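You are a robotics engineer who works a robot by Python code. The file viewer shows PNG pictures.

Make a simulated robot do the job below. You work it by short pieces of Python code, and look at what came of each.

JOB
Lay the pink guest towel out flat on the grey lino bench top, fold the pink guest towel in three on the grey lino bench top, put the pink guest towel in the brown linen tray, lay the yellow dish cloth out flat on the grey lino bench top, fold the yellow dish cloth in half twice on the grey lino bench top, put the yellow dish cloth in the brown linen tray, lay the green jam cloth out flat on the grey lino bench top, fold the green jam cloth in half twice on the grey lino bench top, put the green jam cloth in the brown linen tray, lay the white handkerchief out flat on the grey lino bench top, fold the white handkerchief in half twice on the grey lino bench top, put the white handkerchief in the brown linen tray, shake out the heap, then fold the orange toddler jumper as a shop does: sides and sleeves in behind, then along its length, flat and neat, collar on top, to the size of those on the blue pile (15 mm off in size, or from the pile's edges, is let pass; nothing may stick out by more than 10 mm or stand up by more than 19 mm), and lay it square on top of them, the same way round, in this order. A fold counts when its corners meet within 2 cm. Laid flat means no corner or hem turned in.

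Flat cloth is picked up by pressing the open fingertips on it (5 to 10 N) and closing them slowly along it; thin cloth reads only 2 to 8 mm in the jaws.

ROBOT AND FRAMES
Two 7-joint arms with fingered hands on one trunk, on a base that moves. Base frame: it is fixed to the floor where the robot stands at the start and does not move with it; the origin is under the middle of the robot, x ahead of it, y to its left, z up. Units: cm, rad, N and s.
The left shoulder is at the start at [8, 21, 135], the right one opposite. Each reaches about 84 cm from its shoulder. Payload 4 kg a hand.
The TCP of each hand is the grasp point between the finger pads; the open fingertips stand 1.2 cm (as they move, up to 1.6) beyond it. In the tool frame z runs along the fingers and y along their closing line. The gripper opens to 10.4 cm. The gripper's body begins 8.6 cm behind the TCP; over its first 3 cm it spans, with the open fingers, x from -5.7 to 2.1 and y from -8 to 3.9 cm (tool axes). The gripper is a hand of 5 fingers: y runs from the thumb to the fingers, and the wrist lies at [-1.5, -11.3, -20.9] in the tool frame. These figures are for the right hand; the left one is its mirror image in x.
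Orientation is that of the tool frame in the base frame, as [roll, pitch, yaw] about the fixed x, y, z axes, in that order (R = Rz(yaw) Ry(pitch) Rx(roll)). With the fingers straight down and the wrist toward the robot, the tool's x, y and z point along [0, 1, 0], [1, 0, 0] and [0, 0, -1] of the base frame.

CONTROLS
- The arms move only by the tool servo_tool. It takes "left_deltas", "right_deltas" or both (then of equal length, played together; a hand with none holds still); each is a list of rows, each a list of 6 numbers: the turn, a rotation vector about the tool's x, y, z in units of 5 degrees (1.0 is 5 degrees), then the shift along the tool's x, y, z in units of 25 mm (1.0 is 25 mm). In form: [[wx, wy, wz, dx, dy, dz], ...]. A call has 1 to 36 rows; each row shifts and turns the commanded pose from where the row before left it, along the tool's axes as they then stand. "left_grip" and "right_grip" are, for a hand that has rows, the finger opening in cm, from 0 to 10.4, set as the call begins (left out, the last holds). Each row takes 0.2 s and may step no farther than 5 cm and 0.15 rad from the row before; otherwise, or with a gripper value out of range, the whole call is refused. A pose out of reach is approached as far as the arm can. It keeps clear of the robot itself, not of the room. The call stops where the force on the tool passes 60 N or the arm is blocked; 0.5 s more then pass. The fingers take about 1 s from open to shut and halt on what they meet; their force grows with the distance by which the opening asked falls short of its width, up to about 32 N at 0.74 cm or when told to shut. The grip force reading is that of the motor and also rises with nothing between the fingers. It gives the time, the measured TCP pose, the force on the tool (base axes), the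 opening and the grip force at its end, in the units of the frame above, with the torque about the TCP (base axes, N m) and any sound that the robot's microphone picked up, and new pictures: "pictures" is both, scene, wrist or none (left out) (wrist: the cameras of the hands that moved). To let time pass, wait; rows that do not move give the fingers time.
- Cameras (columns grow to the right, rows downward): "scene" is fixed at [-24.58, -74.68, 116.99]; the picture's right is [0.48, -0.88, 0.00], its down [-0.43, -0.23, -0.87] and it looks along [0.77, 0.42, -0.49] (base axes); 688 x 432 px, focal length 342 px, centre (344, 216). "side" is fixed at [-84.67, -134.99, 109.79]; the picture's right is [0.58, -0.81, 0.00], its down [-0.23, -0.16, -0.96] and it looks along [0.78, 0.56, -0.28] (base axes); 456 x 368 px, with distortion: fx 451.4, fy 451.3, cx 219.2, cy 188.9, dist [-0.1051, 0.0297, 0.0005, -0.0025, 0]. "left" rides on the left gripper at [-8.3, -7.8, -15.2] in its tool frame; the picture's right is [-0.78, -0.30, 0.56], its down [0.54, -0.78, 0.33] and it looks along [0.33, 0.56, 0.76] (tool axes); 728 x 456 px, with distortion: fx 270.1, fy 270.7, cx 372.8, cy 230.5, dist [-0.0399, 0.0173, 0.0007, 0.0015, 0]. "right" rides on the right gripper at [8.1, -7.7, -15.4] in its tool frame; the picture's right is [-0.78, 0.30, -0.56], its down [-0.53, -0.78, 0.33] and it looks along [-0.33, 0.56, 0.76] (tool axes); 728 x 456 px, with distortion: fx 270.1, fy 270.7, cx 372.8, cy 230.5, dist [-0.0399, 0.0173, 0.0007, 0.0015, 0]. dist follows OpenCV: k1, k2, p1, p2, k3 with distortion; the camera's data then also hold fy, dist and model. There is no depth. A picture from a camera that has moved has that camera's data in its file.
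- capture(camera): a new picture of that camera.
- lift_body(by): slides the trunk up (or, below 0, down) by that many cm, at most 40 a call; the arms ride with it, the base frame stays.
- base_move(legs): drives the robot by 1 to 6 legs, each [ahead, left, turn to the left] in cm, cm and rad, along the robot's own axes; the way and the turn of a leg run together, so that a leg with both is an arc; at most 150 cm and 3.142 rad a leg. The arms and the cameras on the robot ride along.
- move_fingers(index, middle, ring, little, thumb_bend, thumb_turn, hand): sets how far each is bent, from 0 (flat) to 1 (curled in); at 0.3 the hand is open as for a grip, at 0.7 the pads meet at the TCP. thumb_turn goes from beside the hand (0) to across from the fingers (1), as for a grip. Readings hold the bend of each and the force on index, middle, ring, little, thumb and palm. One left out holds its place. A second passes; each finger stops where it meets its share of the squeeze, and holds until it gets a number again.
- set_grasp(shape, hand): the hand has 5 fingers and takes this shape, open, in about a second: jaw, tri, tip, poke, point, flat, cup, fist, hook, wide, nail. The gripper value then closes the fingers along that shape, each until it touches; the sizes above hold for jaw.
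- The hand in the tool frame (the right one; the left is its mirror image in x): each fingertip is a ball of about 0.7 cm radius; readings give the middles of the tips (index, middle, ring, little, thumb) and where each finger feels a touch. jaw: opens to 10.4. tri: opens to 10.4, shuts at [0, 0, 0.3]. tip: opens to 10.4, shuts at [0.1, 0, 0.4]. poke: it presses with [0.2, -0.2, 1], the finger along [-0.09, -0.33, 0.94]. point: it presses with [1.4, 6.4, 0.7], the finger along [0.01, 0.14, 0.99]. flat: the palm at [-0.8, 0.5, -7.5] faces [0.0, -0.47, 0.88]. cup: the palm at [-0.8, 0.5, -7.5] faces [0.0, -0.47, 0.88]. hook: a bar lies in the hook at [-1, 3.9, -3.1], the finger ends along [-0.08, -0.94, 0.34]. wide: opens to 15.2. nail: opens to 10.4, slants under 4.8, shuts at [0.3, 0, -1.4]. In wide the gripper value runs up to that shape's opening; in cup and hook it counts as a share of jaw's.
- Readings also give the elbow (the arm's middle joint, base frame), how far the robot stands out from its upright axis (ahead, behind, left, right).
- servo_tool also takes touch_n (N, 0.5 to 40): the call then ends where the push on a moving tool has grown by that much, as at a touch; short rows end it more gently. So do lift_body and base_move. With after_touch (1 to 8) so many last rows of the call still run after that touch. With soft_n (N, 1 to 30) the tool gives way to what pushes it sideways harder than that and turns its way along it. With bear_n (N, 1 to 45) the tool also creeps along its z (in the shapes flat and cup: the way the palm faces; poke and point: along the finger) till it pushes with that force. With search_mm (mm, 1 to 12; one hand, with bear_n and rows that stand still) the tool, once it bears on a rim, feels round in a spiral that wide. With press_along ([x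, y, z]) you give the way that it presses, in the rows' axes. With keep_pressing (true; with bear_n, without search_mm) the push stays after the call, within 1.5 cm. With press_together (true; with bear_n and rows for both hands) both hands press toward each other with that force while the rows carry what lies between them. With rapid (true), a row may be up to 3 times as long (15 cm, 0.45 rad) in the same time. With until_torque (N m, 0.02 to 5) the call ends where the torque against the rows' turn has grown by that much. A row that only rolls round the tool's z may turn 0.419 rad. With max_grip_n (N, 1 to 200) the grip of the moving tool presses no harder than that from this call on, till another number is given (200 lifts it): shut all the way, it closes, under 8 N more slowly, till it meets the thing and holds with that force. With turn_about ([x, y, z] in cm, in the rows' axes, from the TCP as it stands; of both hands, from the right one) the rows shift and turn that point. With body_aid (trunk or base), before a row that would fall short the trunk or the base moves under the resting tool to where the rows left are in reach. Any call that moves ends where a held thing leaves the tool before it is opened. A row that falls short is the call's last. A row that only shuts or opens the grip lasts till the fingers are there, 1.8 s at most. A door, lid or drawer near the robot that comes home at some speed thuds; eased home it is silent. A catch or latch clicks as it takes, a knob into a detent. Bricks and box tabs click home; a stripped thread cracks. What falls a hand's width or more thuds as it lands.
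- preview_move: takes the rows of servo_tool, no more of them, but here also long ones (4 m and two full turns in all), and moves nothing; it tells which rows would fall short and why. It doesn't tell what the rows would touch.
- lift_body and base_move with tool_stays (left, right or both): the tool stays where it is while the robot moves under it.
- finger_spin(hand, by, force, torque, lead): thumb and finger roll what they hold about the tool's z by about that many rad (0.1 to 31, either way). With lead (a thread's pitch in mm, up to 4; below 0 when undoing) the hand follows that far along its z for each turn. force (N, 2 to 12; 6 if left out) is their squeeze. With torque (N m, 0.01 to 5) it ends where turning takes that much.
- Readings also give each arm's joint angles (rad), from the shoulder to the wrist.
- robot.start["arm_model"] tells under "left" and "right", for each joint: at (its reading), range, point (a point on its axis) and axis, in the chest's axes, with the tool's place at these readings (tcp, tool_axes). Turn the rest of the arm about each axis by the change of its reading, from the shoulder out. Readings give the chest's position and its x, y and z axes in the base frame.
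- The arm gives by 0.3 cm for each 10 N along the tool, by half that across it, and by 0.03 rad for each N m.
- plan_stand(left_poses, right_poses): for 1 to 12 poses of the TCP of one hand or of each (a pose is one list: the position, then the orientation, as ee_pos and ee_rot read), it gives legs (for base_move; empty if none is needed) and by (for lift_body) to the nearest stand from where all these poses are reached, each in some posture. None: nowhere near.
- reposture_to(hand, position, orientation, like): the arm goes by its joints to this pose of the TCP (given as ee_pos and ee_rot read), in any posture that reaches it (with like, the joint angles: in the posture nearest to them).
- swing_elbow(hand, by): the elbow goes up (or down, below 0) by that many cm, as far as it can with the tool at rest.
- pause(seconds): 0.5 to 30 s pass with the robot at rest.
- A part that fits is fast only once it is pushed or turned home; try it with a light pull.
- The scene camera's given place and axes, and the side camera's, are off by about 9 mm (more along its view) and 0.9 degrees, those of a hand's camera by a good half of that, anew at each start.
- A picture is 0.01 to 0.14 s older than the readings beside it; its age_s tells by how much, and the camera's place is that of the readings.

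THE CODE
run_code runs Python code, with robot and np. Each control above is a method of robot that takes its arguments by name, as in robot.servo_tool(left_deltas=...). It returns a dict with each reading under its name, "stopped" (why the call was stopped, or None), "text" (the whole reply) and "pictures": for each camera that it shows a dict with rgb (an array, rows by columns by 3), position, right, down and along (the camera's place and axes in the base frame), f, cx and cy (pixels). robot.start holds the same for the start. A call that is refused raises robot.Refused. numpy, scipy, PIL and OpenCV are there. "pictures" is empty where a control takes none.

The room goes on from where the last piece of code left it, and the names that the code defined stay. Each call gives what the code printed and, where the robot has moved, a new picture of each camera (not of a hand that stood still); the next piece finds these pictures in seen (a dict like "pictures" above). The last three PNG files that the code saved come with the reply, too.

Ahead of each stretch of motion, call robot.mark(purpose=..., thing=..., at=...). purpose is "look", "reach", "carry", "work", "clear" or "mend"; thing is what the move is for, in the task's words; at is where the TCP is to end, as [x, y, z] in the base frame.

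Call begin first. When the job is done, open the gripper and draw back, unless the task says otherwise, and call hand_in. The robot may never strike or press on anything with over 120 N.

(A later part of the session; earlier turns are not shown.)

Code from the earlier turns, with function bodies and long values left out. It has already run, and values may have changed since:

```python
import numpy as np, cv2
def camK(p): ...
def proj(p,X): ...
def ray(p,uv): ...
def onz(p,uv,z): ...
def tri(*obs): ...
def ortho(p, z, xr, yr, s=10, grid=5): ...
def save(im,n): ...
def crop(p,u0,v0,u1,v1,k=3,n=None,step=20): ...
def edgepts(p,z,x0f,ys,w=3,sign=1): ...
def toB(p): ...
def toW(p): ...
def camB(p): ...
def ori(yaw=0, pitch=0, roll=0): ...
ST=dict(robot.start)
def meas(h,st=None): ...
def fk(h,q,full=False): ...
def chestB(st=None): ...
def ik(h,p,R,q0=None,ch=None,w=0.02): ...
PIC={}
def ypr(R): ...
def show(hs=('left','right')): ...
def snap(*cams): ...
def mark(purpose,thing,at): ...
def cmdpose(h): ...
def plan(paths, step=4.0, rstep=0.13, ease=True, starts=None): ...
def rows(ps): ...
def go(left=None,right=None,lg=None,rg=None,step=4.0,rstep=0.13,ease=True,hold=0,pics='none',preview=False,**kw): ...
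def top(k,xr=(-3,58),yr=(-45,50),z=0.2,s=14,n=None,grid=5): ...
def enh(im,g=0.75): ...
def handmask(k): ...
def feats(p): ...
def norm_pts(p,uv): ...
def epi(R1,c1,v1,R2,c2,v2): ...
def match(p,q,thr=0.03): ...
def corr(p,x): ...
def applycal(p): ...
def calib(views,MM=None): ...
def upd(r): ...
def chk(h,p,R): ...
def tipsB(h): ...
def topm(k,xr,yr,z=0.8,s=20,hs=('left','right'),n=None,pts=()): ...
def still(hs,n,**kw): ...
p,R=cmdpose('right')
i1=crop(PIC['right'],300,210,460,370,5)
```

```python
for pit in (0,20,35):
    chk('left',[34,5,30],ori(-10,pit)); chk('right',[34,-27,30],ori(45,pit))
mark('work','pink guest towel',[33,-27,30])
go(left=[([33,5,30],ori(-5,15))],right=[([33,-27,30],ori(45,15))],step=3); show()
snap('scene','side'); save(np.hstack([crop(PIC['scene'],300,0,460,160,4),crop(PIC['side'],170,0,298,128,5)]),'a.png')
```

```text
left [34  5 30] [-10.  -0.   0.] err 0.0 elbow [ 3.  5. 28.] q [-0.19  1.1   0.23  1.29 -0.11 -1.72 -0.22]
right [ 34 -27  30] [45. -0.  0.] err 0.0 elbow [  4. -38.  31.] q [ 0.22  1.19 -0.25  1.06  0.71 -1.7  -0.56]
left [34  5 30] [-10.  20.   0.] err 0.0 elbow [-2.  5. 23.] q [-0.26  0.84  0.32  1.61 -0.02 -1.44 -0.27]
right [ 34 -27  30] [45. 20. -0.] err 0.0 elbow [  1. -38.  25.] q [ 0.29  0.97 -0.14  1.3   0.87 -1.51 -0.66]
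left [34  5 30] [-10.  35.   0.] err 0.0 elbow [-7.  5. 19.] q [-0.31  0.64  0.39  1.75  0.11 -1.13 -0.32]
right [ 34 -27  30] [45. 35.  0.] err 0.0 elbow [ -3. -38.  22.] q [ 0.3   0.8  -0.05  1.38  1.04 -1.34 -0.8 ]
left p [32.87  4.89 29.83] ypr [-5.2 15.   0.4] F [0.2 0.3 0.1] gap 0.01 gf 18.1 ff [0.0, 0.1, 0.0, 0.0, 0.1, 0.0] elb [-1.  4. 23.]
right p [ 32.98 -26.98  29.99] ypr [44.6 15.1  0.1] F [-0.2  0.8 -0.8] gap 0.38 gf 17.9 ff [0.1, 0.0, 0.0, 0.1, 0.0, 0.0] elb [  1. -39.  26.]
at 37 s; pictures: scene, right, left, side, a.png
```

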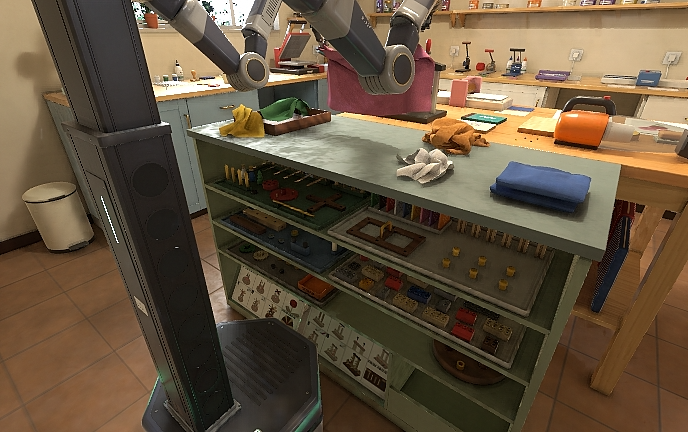

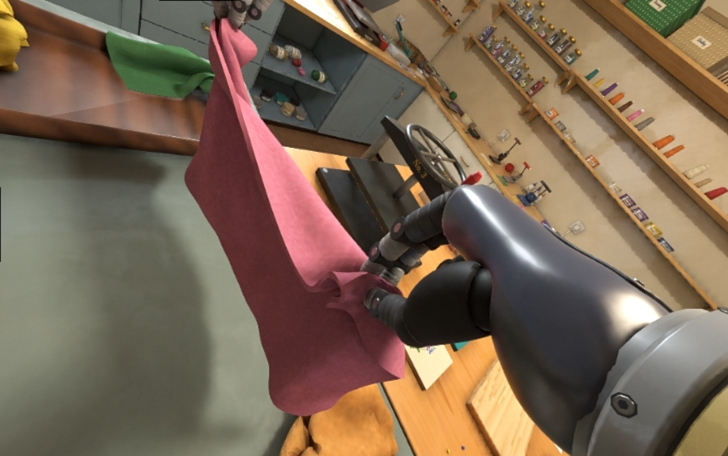

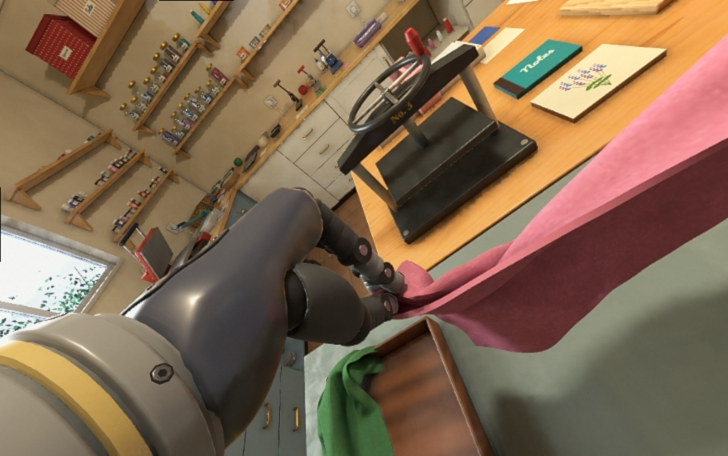

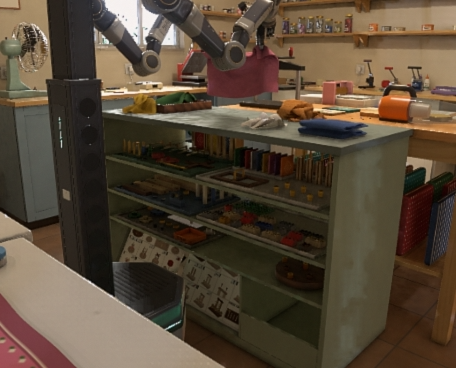

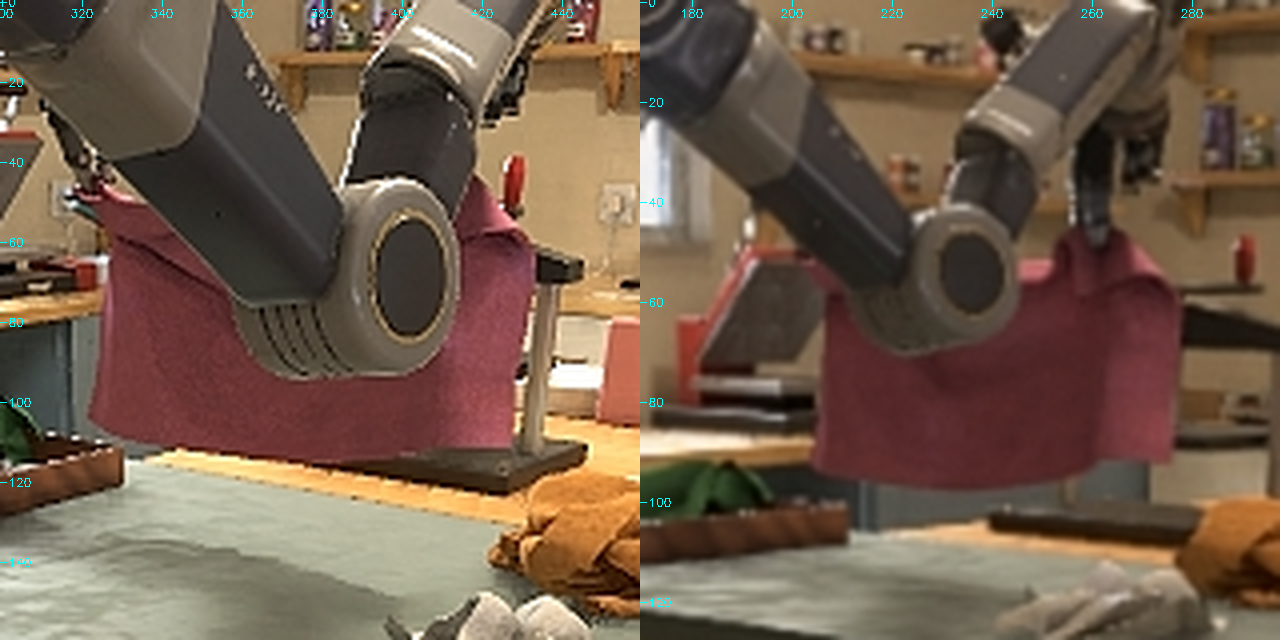

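```python
mark('work','pink guest towel',[9,-25.5,3])
go(left=[([35,6.3,23],ori(0,12)),([24,6.3,13],ori(6,6)),([14,6.3,5.5],ori(12,0)),([9,6.3,3.0],ori(15,0))],
   right=[([35,-25.9,23],ori(45,12)),([24,-25.9,13],ori(45,6)),([14,-25.9,5.5],ori(44,0)),([9,-25.9,3.0],ori(42,0))],step=2.5); show()
snap('left','right')
save(np.hstack([top('left',(0,40),(-40,15),z=0.9,s=14),top('right',(0,40),(-40,15),z=0.9,s=14)]),'a.png')
```

```text
left p [8.89 6.41 3.08] ypr [14.8  0.  -0.3] F [1.1 0.3 0.7] gap 0.01 gf 17.6 ff [0.0, 0.1, 0.1, 0.1, 0.0, 0.0] elb [-30.  14.  15.]
right p [  8.99 -25.94   2.84] ypr [42.  -0.  -0.5] F [ 0.6 -0.3  1.8] gap 0.38 gf 17.5 ff [0.0, 0.0, 0.1, 0.1, 0.0, 0.0] elb [-27. -30.  14.]
at 42 s; pictures: scene, right, left, side, a.png
```

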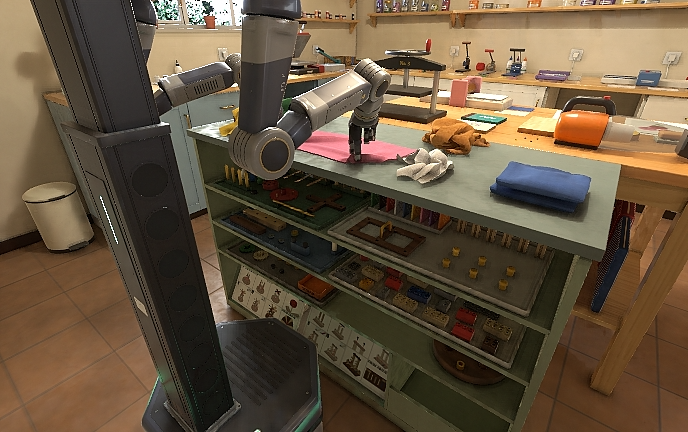

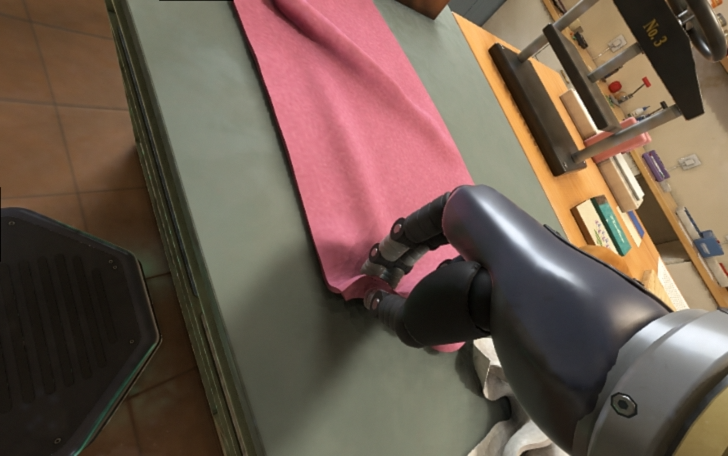

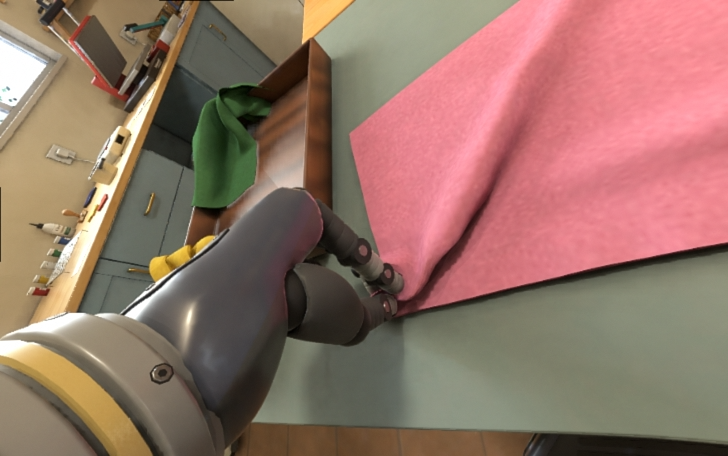

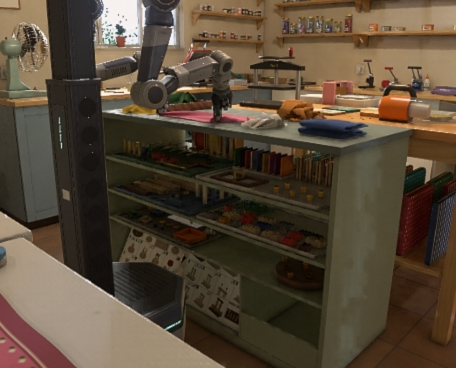

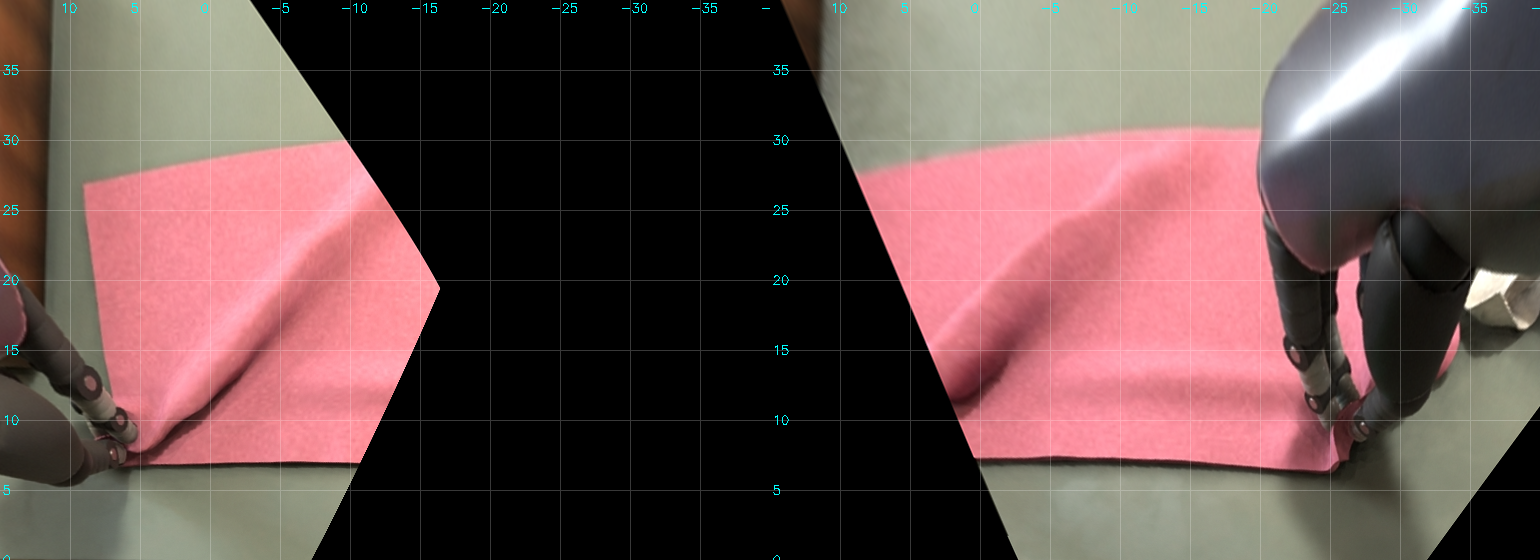

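```python
mark('clear','pink guest towel',[10,-30,17])
go(left=[([8.8,6.5,2.8],None)],right=[([8.8,-26.6,2.7],None)],lg=4,rg=4,hold=2)
go(left=[([8.8,6.6,6],ori(12)),([10,10,17],ori(-20))],right=[([8.8,-26.7,6],ori(42)),([10,-33,17],ori(30))]); show()
snap('left','right')
def both(xr=(0,40),yr=(-40,15),z=0.9,s=14,n='a.png'):
    save(np.hstack([top('left',xr,yr,z=z,s=s),top('right',xr,yr,z=z,s=s)]),n)
both()
```

```text
left p [10.2   9.83 17.1 ] ypr [-20.   -0.    0.3] F [-1.1  0.5 -0.4] gap 4.16 gf 0.0 ff [0.0, 0.1, 0.0, 0.0, 0.1, 0.0] elb [-17.   8.  15.]
right p [ 10.02 -33.14  16.89] ypr [30.2 -0.1  0.4] F [ 0.2 -1.8 -0.5] gap 4.17 gf 0.1 ff [0.1, 0.0, 0.1, 0.0, 0.1, 0.0] elb [-17. -35.  14.]
at 45 s; pictures: scene, right, left, side, a.png
```

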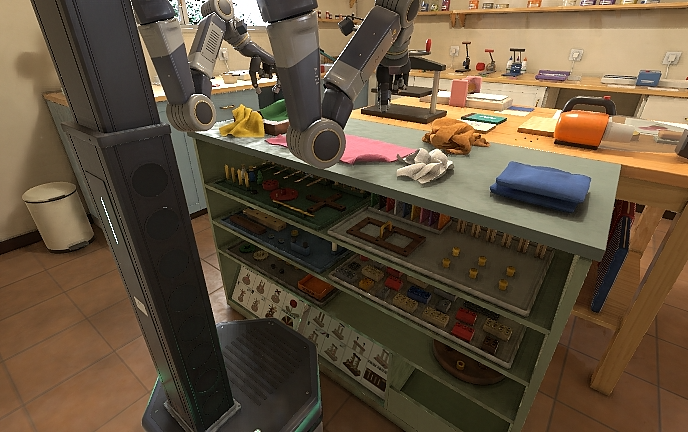

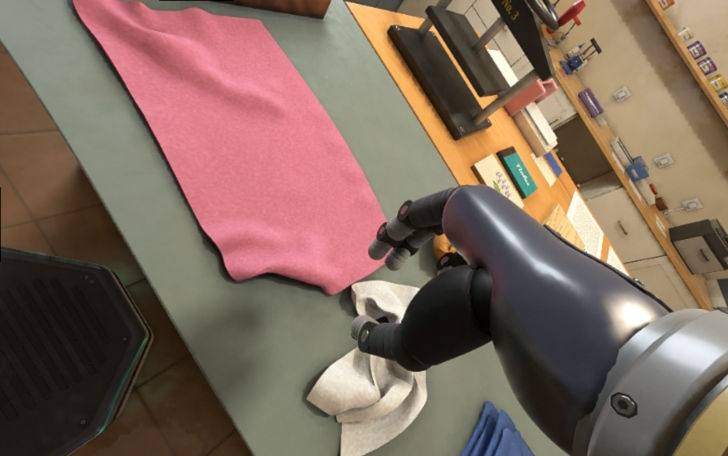

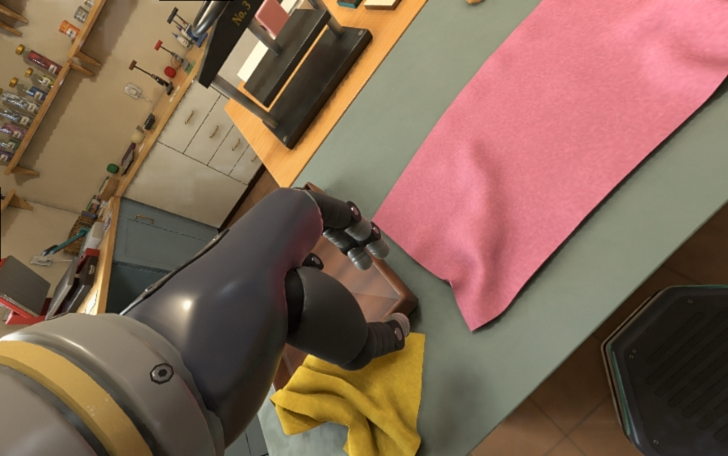

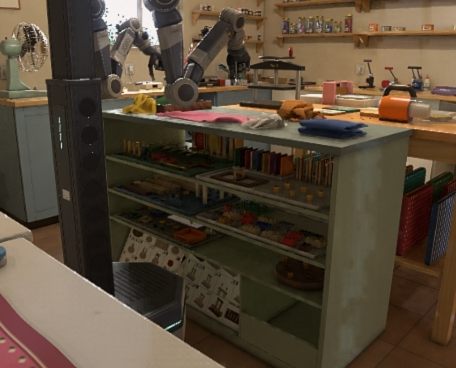

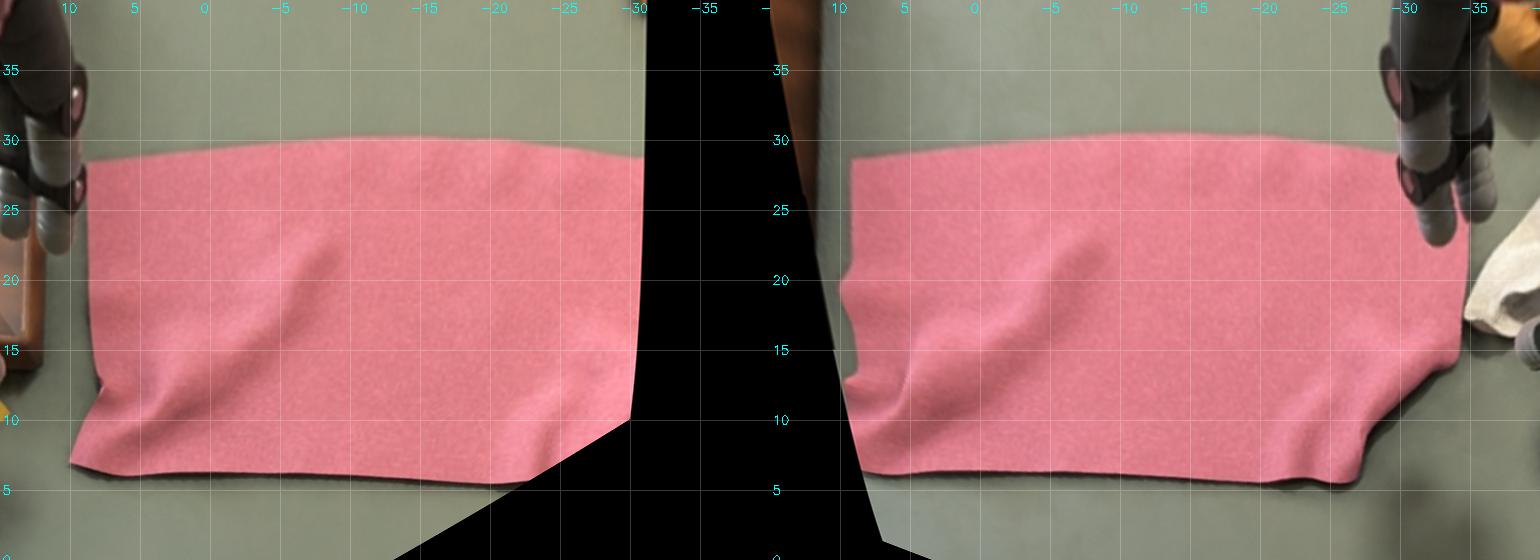

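```python
def pinch(hs,F=6,g=18,verbose=True):
    kw={h+'_grip':0 for h in hs}
    still(hs,4,bear_n=F); z0={h:meas(h)[0].round(2) for h in hs}
    snap(*hs); global PRE; PRE={h:PIC[h] for h in hs}
    still(hs,4,bear_n=F,max_grip_n=7.5,**kw)
    still(hs,2,max_grip_n=g,**kw)
    for h in hs:
        t=np.array(ST[h+'_fingertips']); print(h,'pressed at',z0[h],'now',meas(h)[0].round(2),'tipgap',(t[:2,1]-t[4,1]).round(2),'gap',ST[h+'_finger_gap'],'F',ST[h+'_wrist_force'])
def grips(hs=('left','right'),n='g.png',pre=False,k=4):
    snap(*hs); ims=[]
    for h in hs:
        box=(310,200,490,380) if h=='left' else (270,200,450,380)
        if pre: ims.append(crop(PRE[h],*box,k))
        ims.append(crop(PIC[h],*box,k))
    save(enh(np.hstack(ims),0.7),n)
mark('mend','pink guest towel',[25,-31.5,2.5])
go(left=[([22,7,11],ori(-12)),([25.2,6.4,6],ori(-10))],right=[([22,-31.5,11],ori(15)),([25,-31.5,6],ori(10))],lg=3.5,rg=3.5); show()
snap('left','right')
save(np.hstack([topm('left',(14,36),(-5,17),z=.9,s=26),topm('right',(14,36),(-42,-20),z=.9,s=26)]),'a.png')
```

```text
left p [25.12  6.45  5.86] ypr [-9.9 -0.2  0.2] F [ 0.5 -0.   0.6] gap 3.72 gf 0.0 ff [0.0, 0.0, 0.0, 0.0, 0.1, 0.0] elb [-13.   6.  15.]
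right p [ 25.31 -31.68   5.97] ypr [ 9.6  0.  -0.2] F [-1.5 -0.3  0. ] gap 3.48 gf 0.0 ff [0.0, 0.0, 0.1, 0.0, 0.0, 0.0] elb [-14. -34.  15.]
at 47 s; pictures: scene, right, left, side, a.png
```

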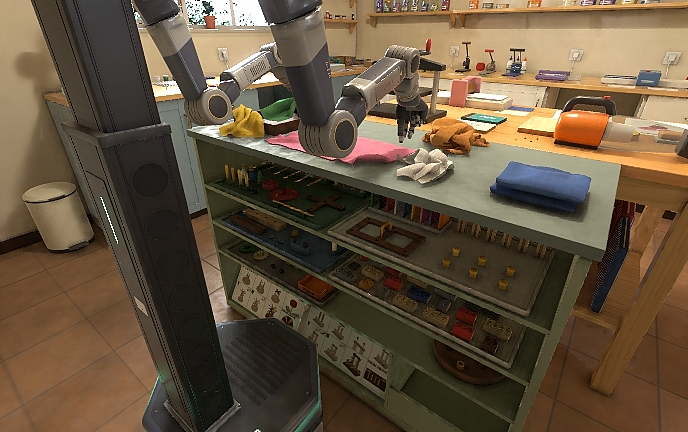

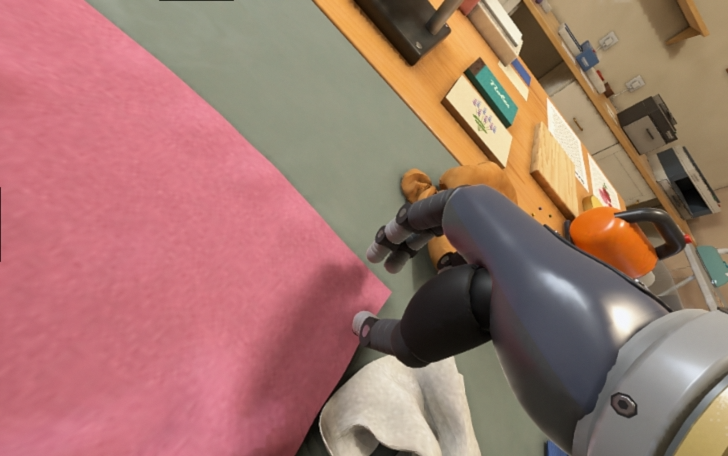

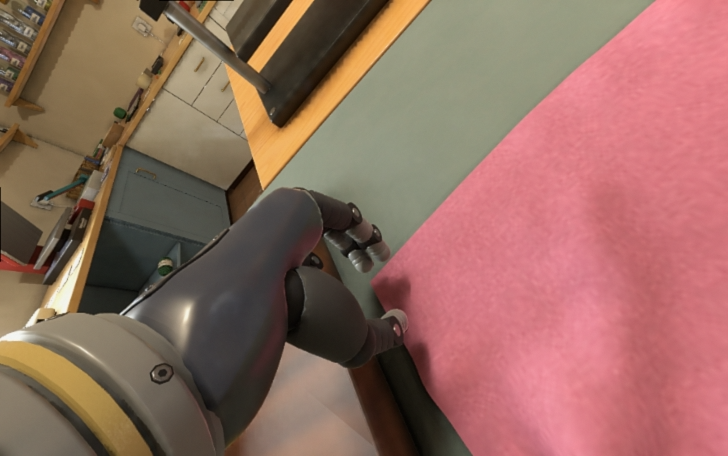

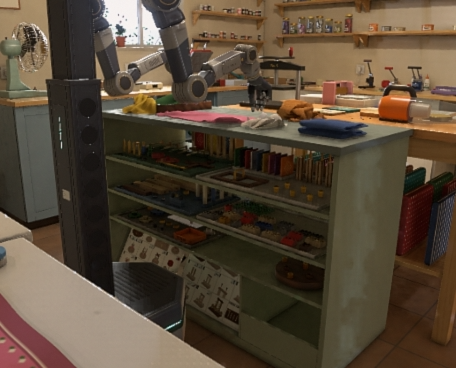

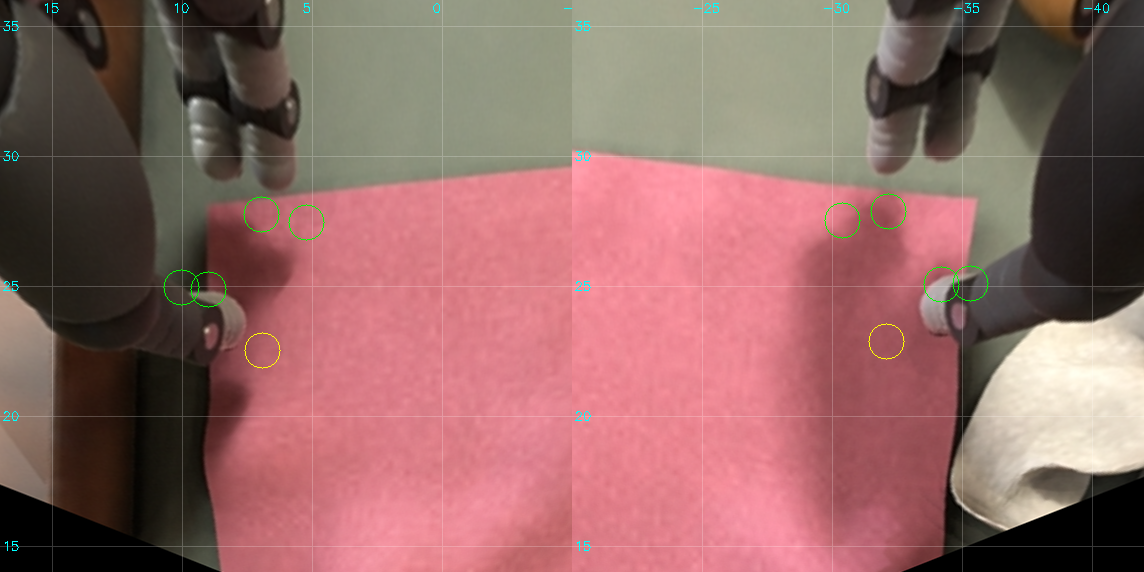

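```python
go(left=[([24.7,6.7,2.6],ori(-8))],right=[([24.9,-33.0,2.6],ori(8))],step=1.8)
pinch(['left','right']); grips(pre=True,k=2)
```

```text
left pressed at [24.82  6.69  2.65] now [24.68  6.59  2.66] tipgap [1.63 1.42] gap 0.0 F [-0.3, -0.9, 6.4]
right pressed at [ 24.75 -32.93   2.72] now [ 24.77 -32.79   2.68] tipgap [1.44 1.66] gap 0.0 F [0.5, 1.8, 7.2]
at 53 s; pictures: scene, right, left, side, g.png
```

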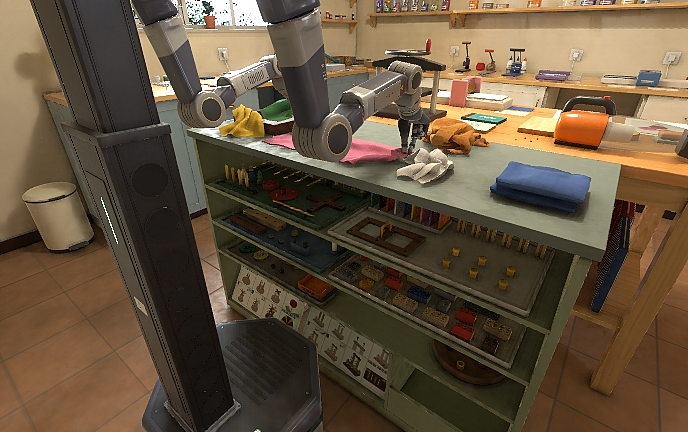

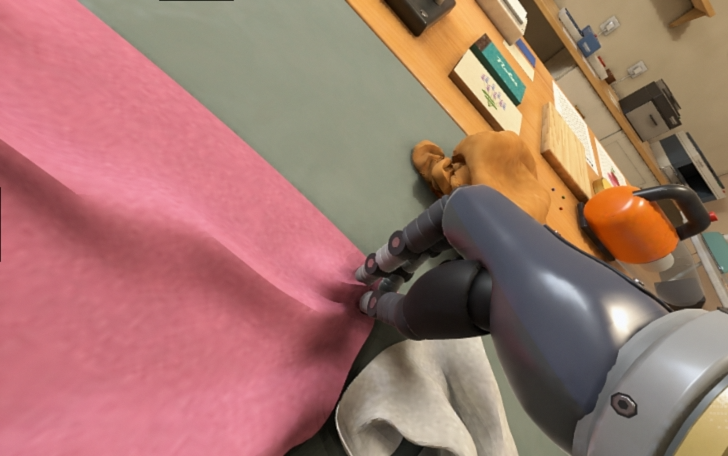

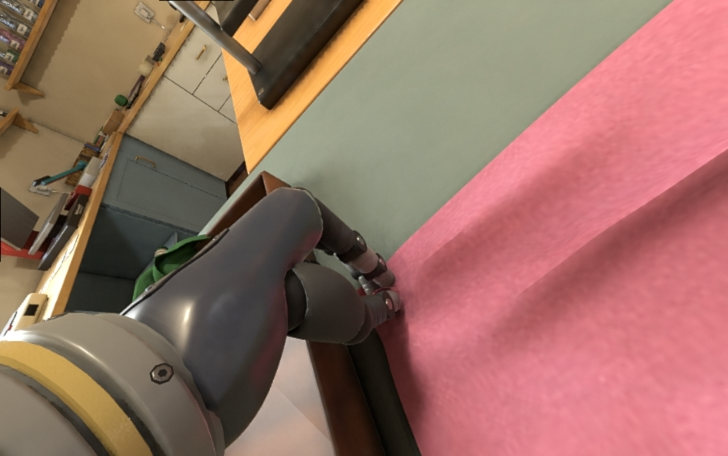

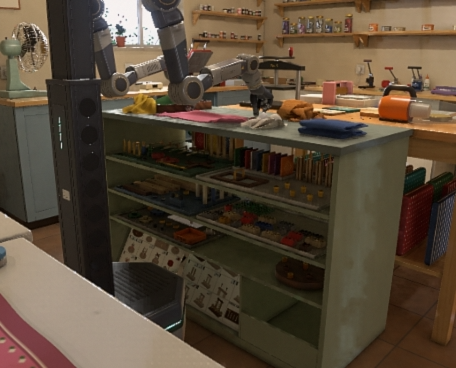

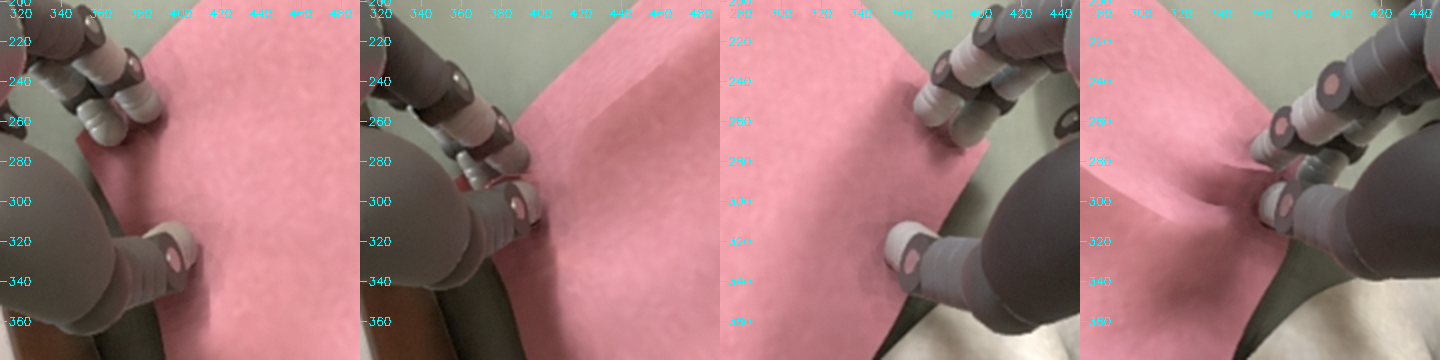

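```python
mark('mend','pink guest towel',[7,-32.6,28])
go(left=[([22,6.7,9],ori(-8,3)),([13,6.7,20],ori(-8,12)),([7,6.7,28],ori(-8,20))],right=[([22,-32.8,9],ori(8,3)),([13,-32.8,20],ori(8,12)),([7,-32.8,28],ori(8,20))],step=3); show()
snap('scene','side'); save(np.hstack([crop(PIC['scene'],200,0,420,180,4),crop(PIC['side'],110,0,254,144,5)]),'a.png')
```

```text
!! left off by 3.65 | ["left hand out of reach, approached as far as the arm can: row 11 (row 11: the arm would meet the robot's body; short by 2.4 cm and 0.035 rad)", "right hand out of reach, approached as far as the arm can: row 11 (row 11: the arm would meet the robot's body; short by 1.3 cm and 0.017 rad)"]
!! right off by 2.79 | ["left hand out of reach, approached as far as the arm can: row 11 (row 11: the arm would meet the robot's body; short by 2.4 cm and 0.035 rad)", "right hand out of reach, approached as far as the arm can: row 11 (row 11: the arm would meet the robot's body; short by 1.3 cm and 0.017 rad)"]
left p [ 9.06  6.78 24.99] ypr [-7.9 17.2  0.1] F [ 0.3 -0.2  0. ] gap 0.0 gf 18.3 ff [0.0, 0.1, 0.0, 0.0, 0.0, 0.1] elb [-19.   8.  14.]
right p [  8.45 -32.76  25.62] ypr [ 8.  18.  -0.1] F [-0.1  0.4 -0.4] gap 0.0 gf 17.8 ff [0.1, 0.0, 0.1, 0.0, 0.0, 0.1] elb [-19. -33.  14.]
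at 57 s; pictures: scene, right, left, side, a.png
```

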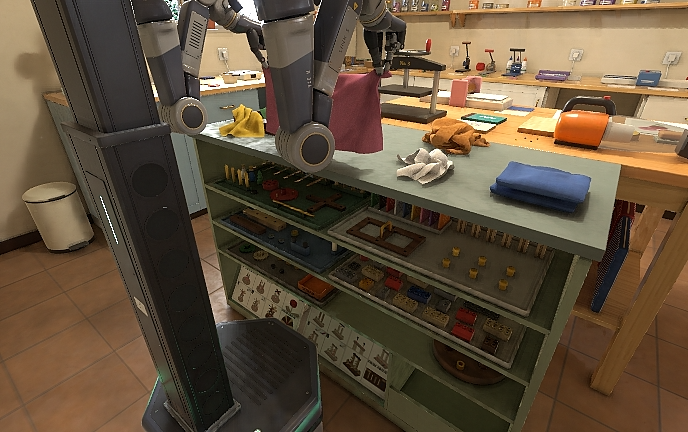

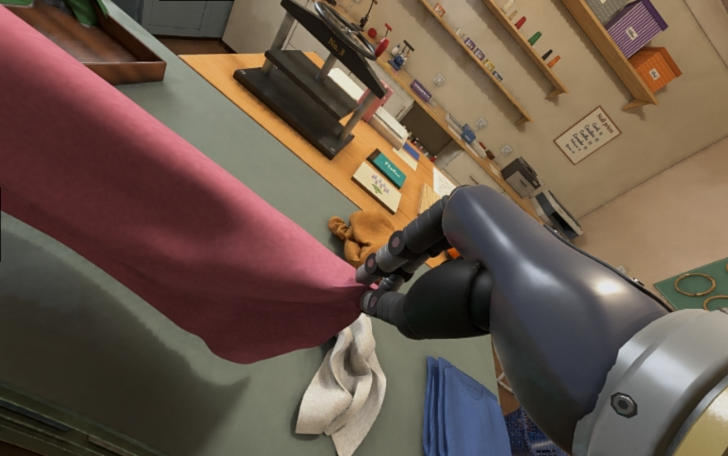

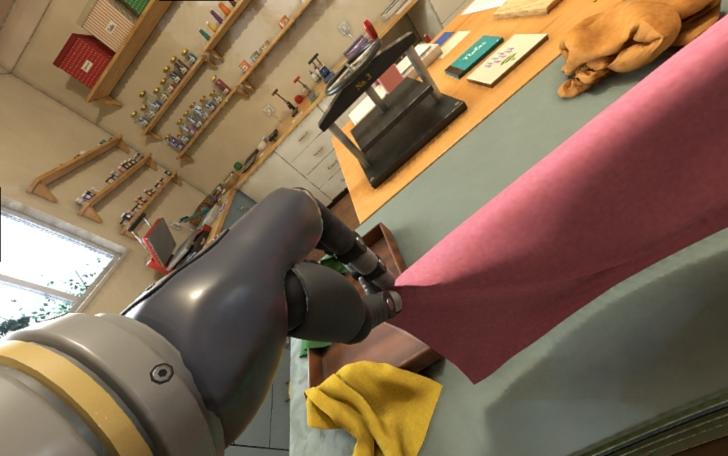

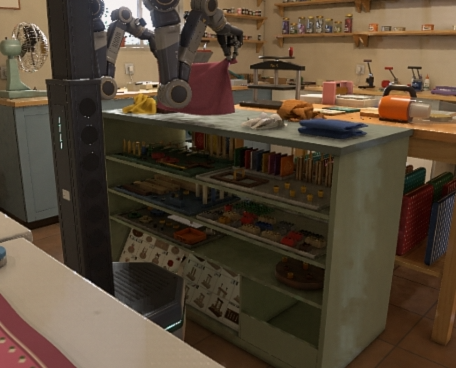

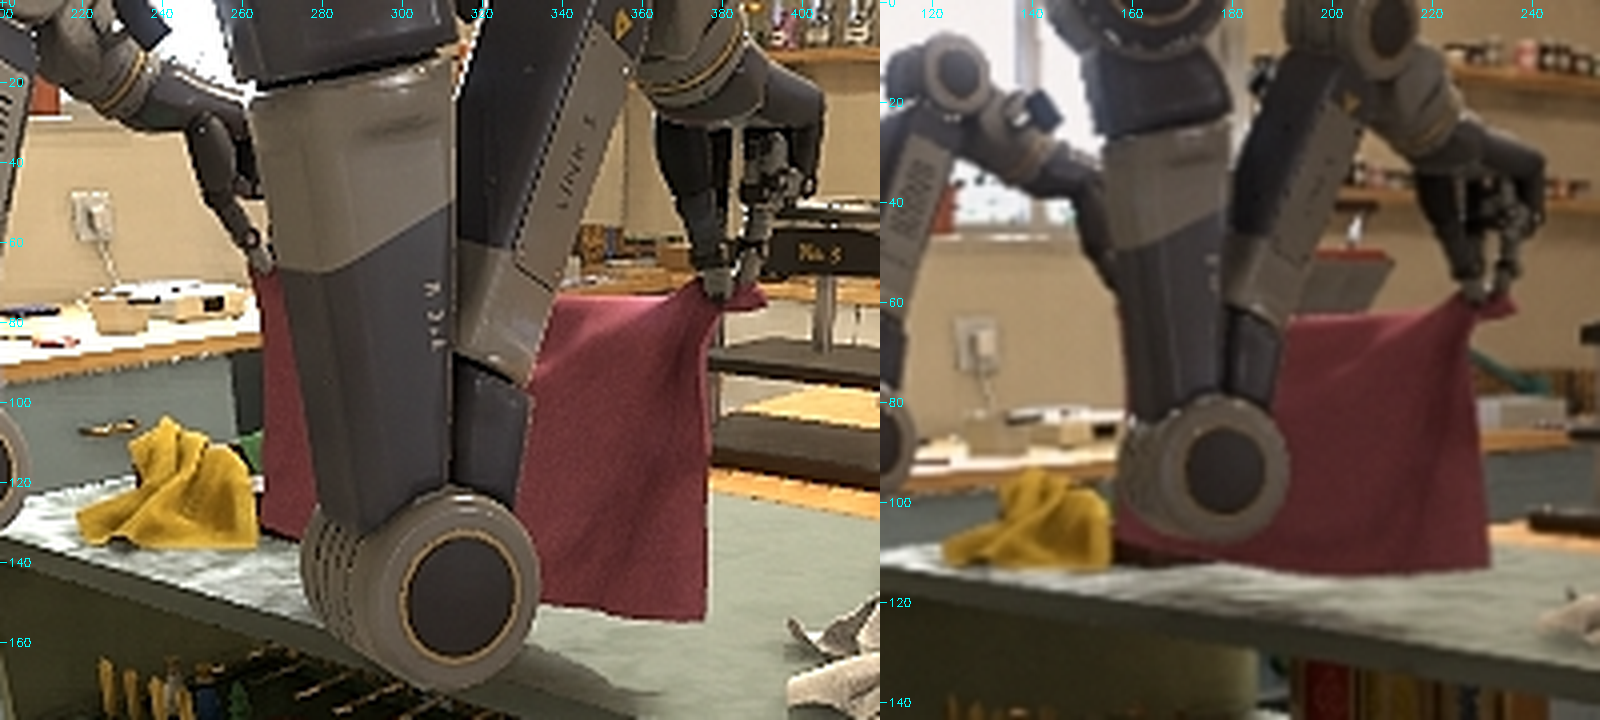

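```python
def pv(left=None,right=None,**kw):
    paths={h:w for h,w in(('left',left),('right',right)) if w is not None}
    pl=plan(paths,kw.get('step',4),kw.get('rstep',.13)); rr={h:rows(ps) for h,ps in pl.items()}
    if len(next(iter(rr.values())))>36:
        rr={h:rows(ps[::2]+([ps[-1]] if len(ps)%2==0 else [])) for h,ps in pl.items()}
    t=robot.preview_move(**{h+'_deltas':r for h,r in rr.items()})['text']
    ok=t.startswith('every row is in reach')
    if not ok: print('PREVIEW:','\n'.join(l for l in t.split('\n') if 'fingertips' not in l))
    return ok
class Stop(Exception): pass
def mv(left=None,right=None,**kw):
    if not pv(left,right,**kw): raise Stop('out of reach')
    return go(left,right,**kw)
mark('work','pink guest towel',[26.5,-32.4,2.8])
w=[(7.5,22,12),(10.5,17,8),(17,10,3),(23,4.8,0),(26.5,2.8,0)]
mv(left=[([x,7.1,z],ori(-8,p)) for x,z,p in w],right=[([x,-32.5,z],ori(8,p)) for x,z,p in w],step=2.5); show()
mv(left=[([27.8,7.1,2.6],None)],right=[([27.8,-32.5,2.6],None)],lg=3.6,rg=3.6,step=0.8,hold=1); show()
mark('clear','pink guest towel',[20,-32,17])
mv(left=[([27.5,7,6],ori(-8)),([14,4,17],ori(-30))],right=[([27.5,-32.5,6],ori(8)),([22,-33,17],ori(35))]); show()
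snap('left','right'); both()
```

```text
PREVIEW: left hand would fall short: row 1 (row 1: the arm would meet the robot's body; short by 0.8 cm and 0.017 rad; another posture of the arm reaches the last pose; with body_aid the robot looks for a place from which the rows are in reach)
Traceback (most recent call last):
  File "code25", line 17, in <module>
    mv(left=[([x,7.1,z],ori(-8,p)) for x,z,p in w],right=[([x,-32.5,z],ori(8,p)) for x,z,p in w],step=2.5); show()
    ~~^^^^^^^^^^^^^^^^^^^^^^^^^^^^^^^^^^^^^^^^^^^^^^^^^^^^^^^^^^^^^^^^^^^^^^^^^^^^^^^^^^^^^^^^^^^^^^^^^^^^
  File "code25", line 13, in mv
    if not pv(left,right,**kw): raise Stop('out of reach')
                                ^^^^^^^^^^^^^^^^^^^^^^^^^^
Stop: out of reach
at 59 s; pictures: scene, side
```

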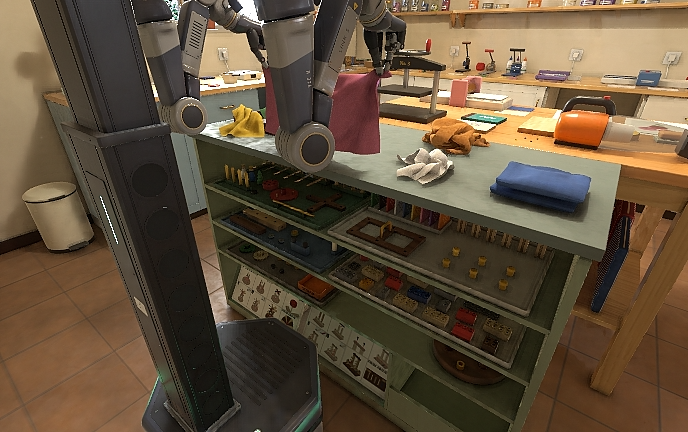

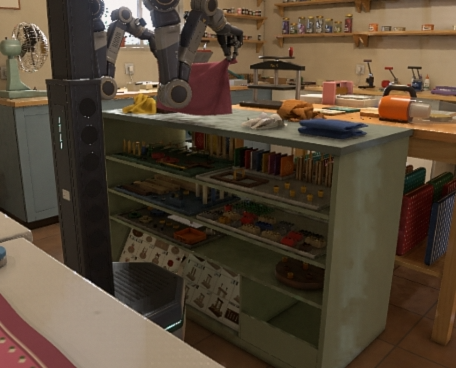

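```python
upd(robot.capture(camera='left')); show()
w=[(9.3,22,10),(12,17,6),(18,10,2),(24,4.8,0),(27.3,2.8,0)]
mv(left=[([x,7.1,z],ori(-8,p)) for x,z,p in w],right=[([x,-32.5,z],ori(8,p)) for x,z,p in w],step=2.5); show()
mv(left=[([28.6,7.1,2.6],None)],right=[([28.6,-32.5,2.6],None)],lg=3.6,rg=3.6,step=0.8,hold=1); show()
mark('clear','pink guest towel',[22,-33,17])
mv(left=[([28.3,7,6],ori(-8)),([14,4,17],ori(-30))],right=[([28.3,-32.5,6],ori(8)),([22,-33,17],ori(35))]); show()
snap('left','right'); both()
```

```text
left p [ 9.06  6.78 24.99] ypr [-7.9 17.2  0.1] F [ 0.3 -0.2  0. ] gap 0.0 gf 18.3 ff [0.0, 0.1, 0.0, 0.0, 0.0, 0.1] elb [-19.   8.  14.]
right p [  8.45 -32.76  25.62] ypr [ 8.  18.  -0.1] F [-0.1  0.4 -0.4] gap 0.0 gf 17.8 ff [0.1, 0.0, 0.1, 0.0, 0.0, 0.1] elb [-19. -33.  14.]
left p [27.47  6.95  2.99] ypr [-8.   0.1 -0.1] F [-1.3 -0.4  2.7] gap 0.0 gf 18.0 ff [0.0, 0.0, 0.1, 0.0, 0.0, 0.0] elb [-12.   6.  16.]
right p [ 27.44 -32.61   3.05] ypr [ 8.   0.1 -0.1] F [ 0.6 -0.   0.7] gap 0.0 gf 18.2 ff [0.1, 0.1, 0.0, 0.0, 0.0, 0.0] elb [-12. -35.  16.]
left p [28.63  7.27  2.56] ypr [-8.   0.1  0. ] F [ 1.3 -0.3  1.1] gap 3.83 gf 12.2 ff [0.0, 0.0, 0.0, 0.0, 0.0, 0.0] elb [-12.   6.  16.]
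right p [ 28.43 -32.55   2.71] ypr [ 8.   0.1 -0.1] F [0.1 0.1 0.5] gap 3.65 gf 0.0 ff [0.0, 0.0, 0.1, 0.1, 0.0, 0.0] elb [-12. -35.  16.]
stopped: stopped in row 3 (left hand): the held thing left the tool; the commanded pose is now the measured one
left p [28.52  6.91  4.57] ypr [-8.1  0.1 -0.1] F [-0.2  0.2 -0.2] gap 3.32 gf 0.0 ff [0.0, 0.0, 0.0, 0.1, 0.1, 0.1] elb [-11.   6.  16.]
right p [ 28.43 -32.45   4.61] ypr [ 8.7 -0.  -0. ] F [ 0.3 -0.3 -0.3] gap 3.61 gf 0.0 ff [0.1, 0.0, 0.0, 0.1, 0.1, 0.0] elb [-11. -35.  16.]
STOPPED stopped in row 3 (left hand): the held thing left the tool; the commanded pose is now the measured one
at 67 s; pictures: scene, right, left, side, a.png
```

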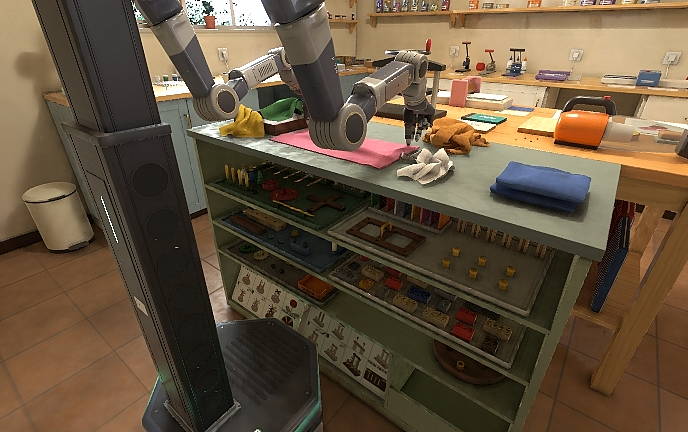

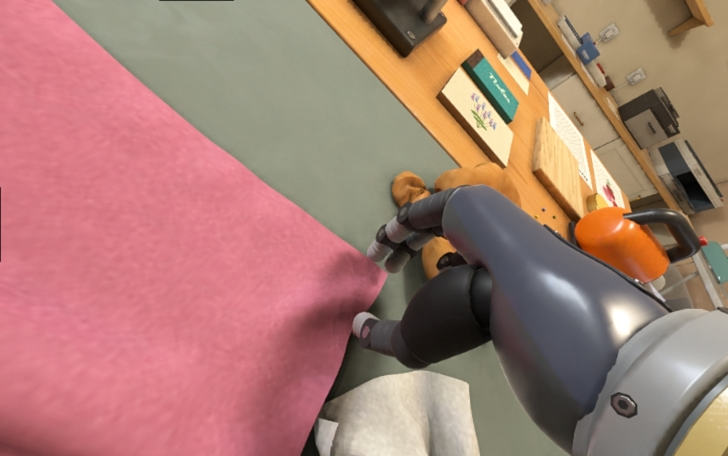

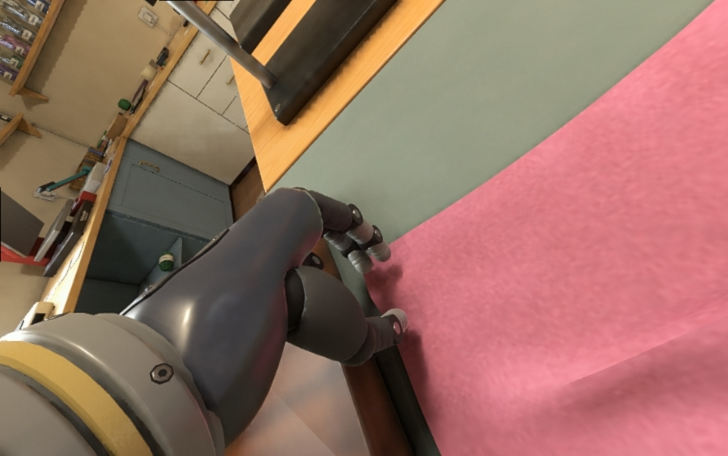

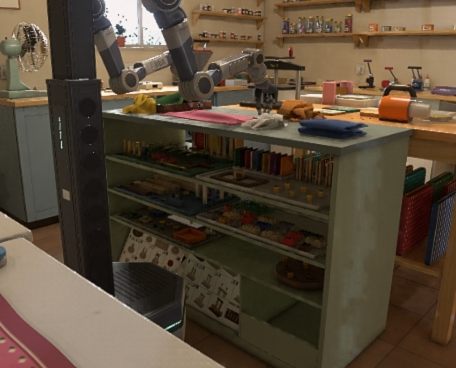

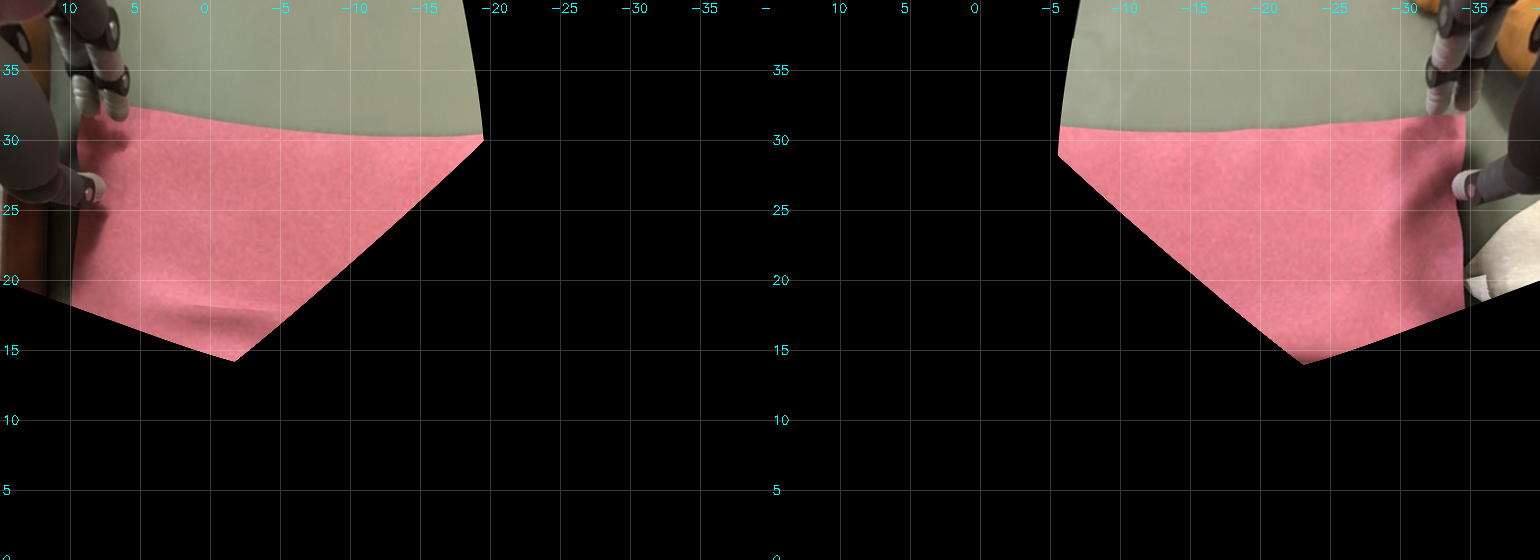

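```python
mark('reach','pink guest towel',[10,-31,3])
mv(left=[([26,6,9],ori(-15)),([12,0,17],ori(-45))],right=[([28.3,-32.5,8],ori(18)),([26,-33,14],ori(60))]); show()
snap('left','right'); both((0,38),(-42,14))
for y,p in((-31,0),(-21,-15),(-13,-30)): chk('right',[29,y,4],ori(80,p)); chk('left',[10.5,y,4],ori(-80,-p))
```

```text
left p [11.96  0.24 16.92] ypr [-45.2   0.    0.2] F [0.2 0.3 0.2] gap 3.46 gf 0.0 ff [0.0, 0.0, 0.1, 0.0, 0.0, 0.1] elb [-15.   7.  15.]
right p [ 25.75 -32.97  13.94] ypr [59.9 -0.1 -0.2] F [-0.3  0.7  0. ] gap 3.61 gf 0.0 ff [0.0, 0.1, 0.0, 0.0, 0.0, 0.1] elb [ -5. -40.  20.]
right [ 29 -31   4] [80. -0.  0.] err 0.0 elbow [ -1. -39.  23.] q [ 0.32  0.88 -0.3   0.7   0.87 -1.53 -1.54]
left [ 10.5 -31.    4. ] [-80.  -0.   0.] err 0.0 elbow [-12.  -0.  18.] q [-0.81  0.58  0.09  1.17  0.36 -1.24 -0.7 ]
right [ 29 -21   4] [ 80. -15.   0.] err 0.0 elbow [  0. -34.  24.] q [ 0.07  0.91 -0.44  0.75  0.7  -1.46 -1.19]
left [ 10.5 -21.    4. ] [-80.  15.   0.] err 0.0 elbow [-18.   7.  14.] q [-0.61  0.25  0.19  1.5   0.72 -1.24 -1.05]
right [ 29 -13   4] [ 80. -30.  -0.] err 0.0 elbow [  4. -26.  29.] q [-0.25  1.12 -0.52  0.38  0.57 -1.39 -0.98]
left [ 10.5 -13.    4. ] [-80.  30.  -0.] err 0.0 elbow [-21.   9.  14.] q [-0.42  0.09  0.34  1.51  1.12 -1.35 -1.45]
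at 69 s; pictures: scene, right, left, side, a.png
```

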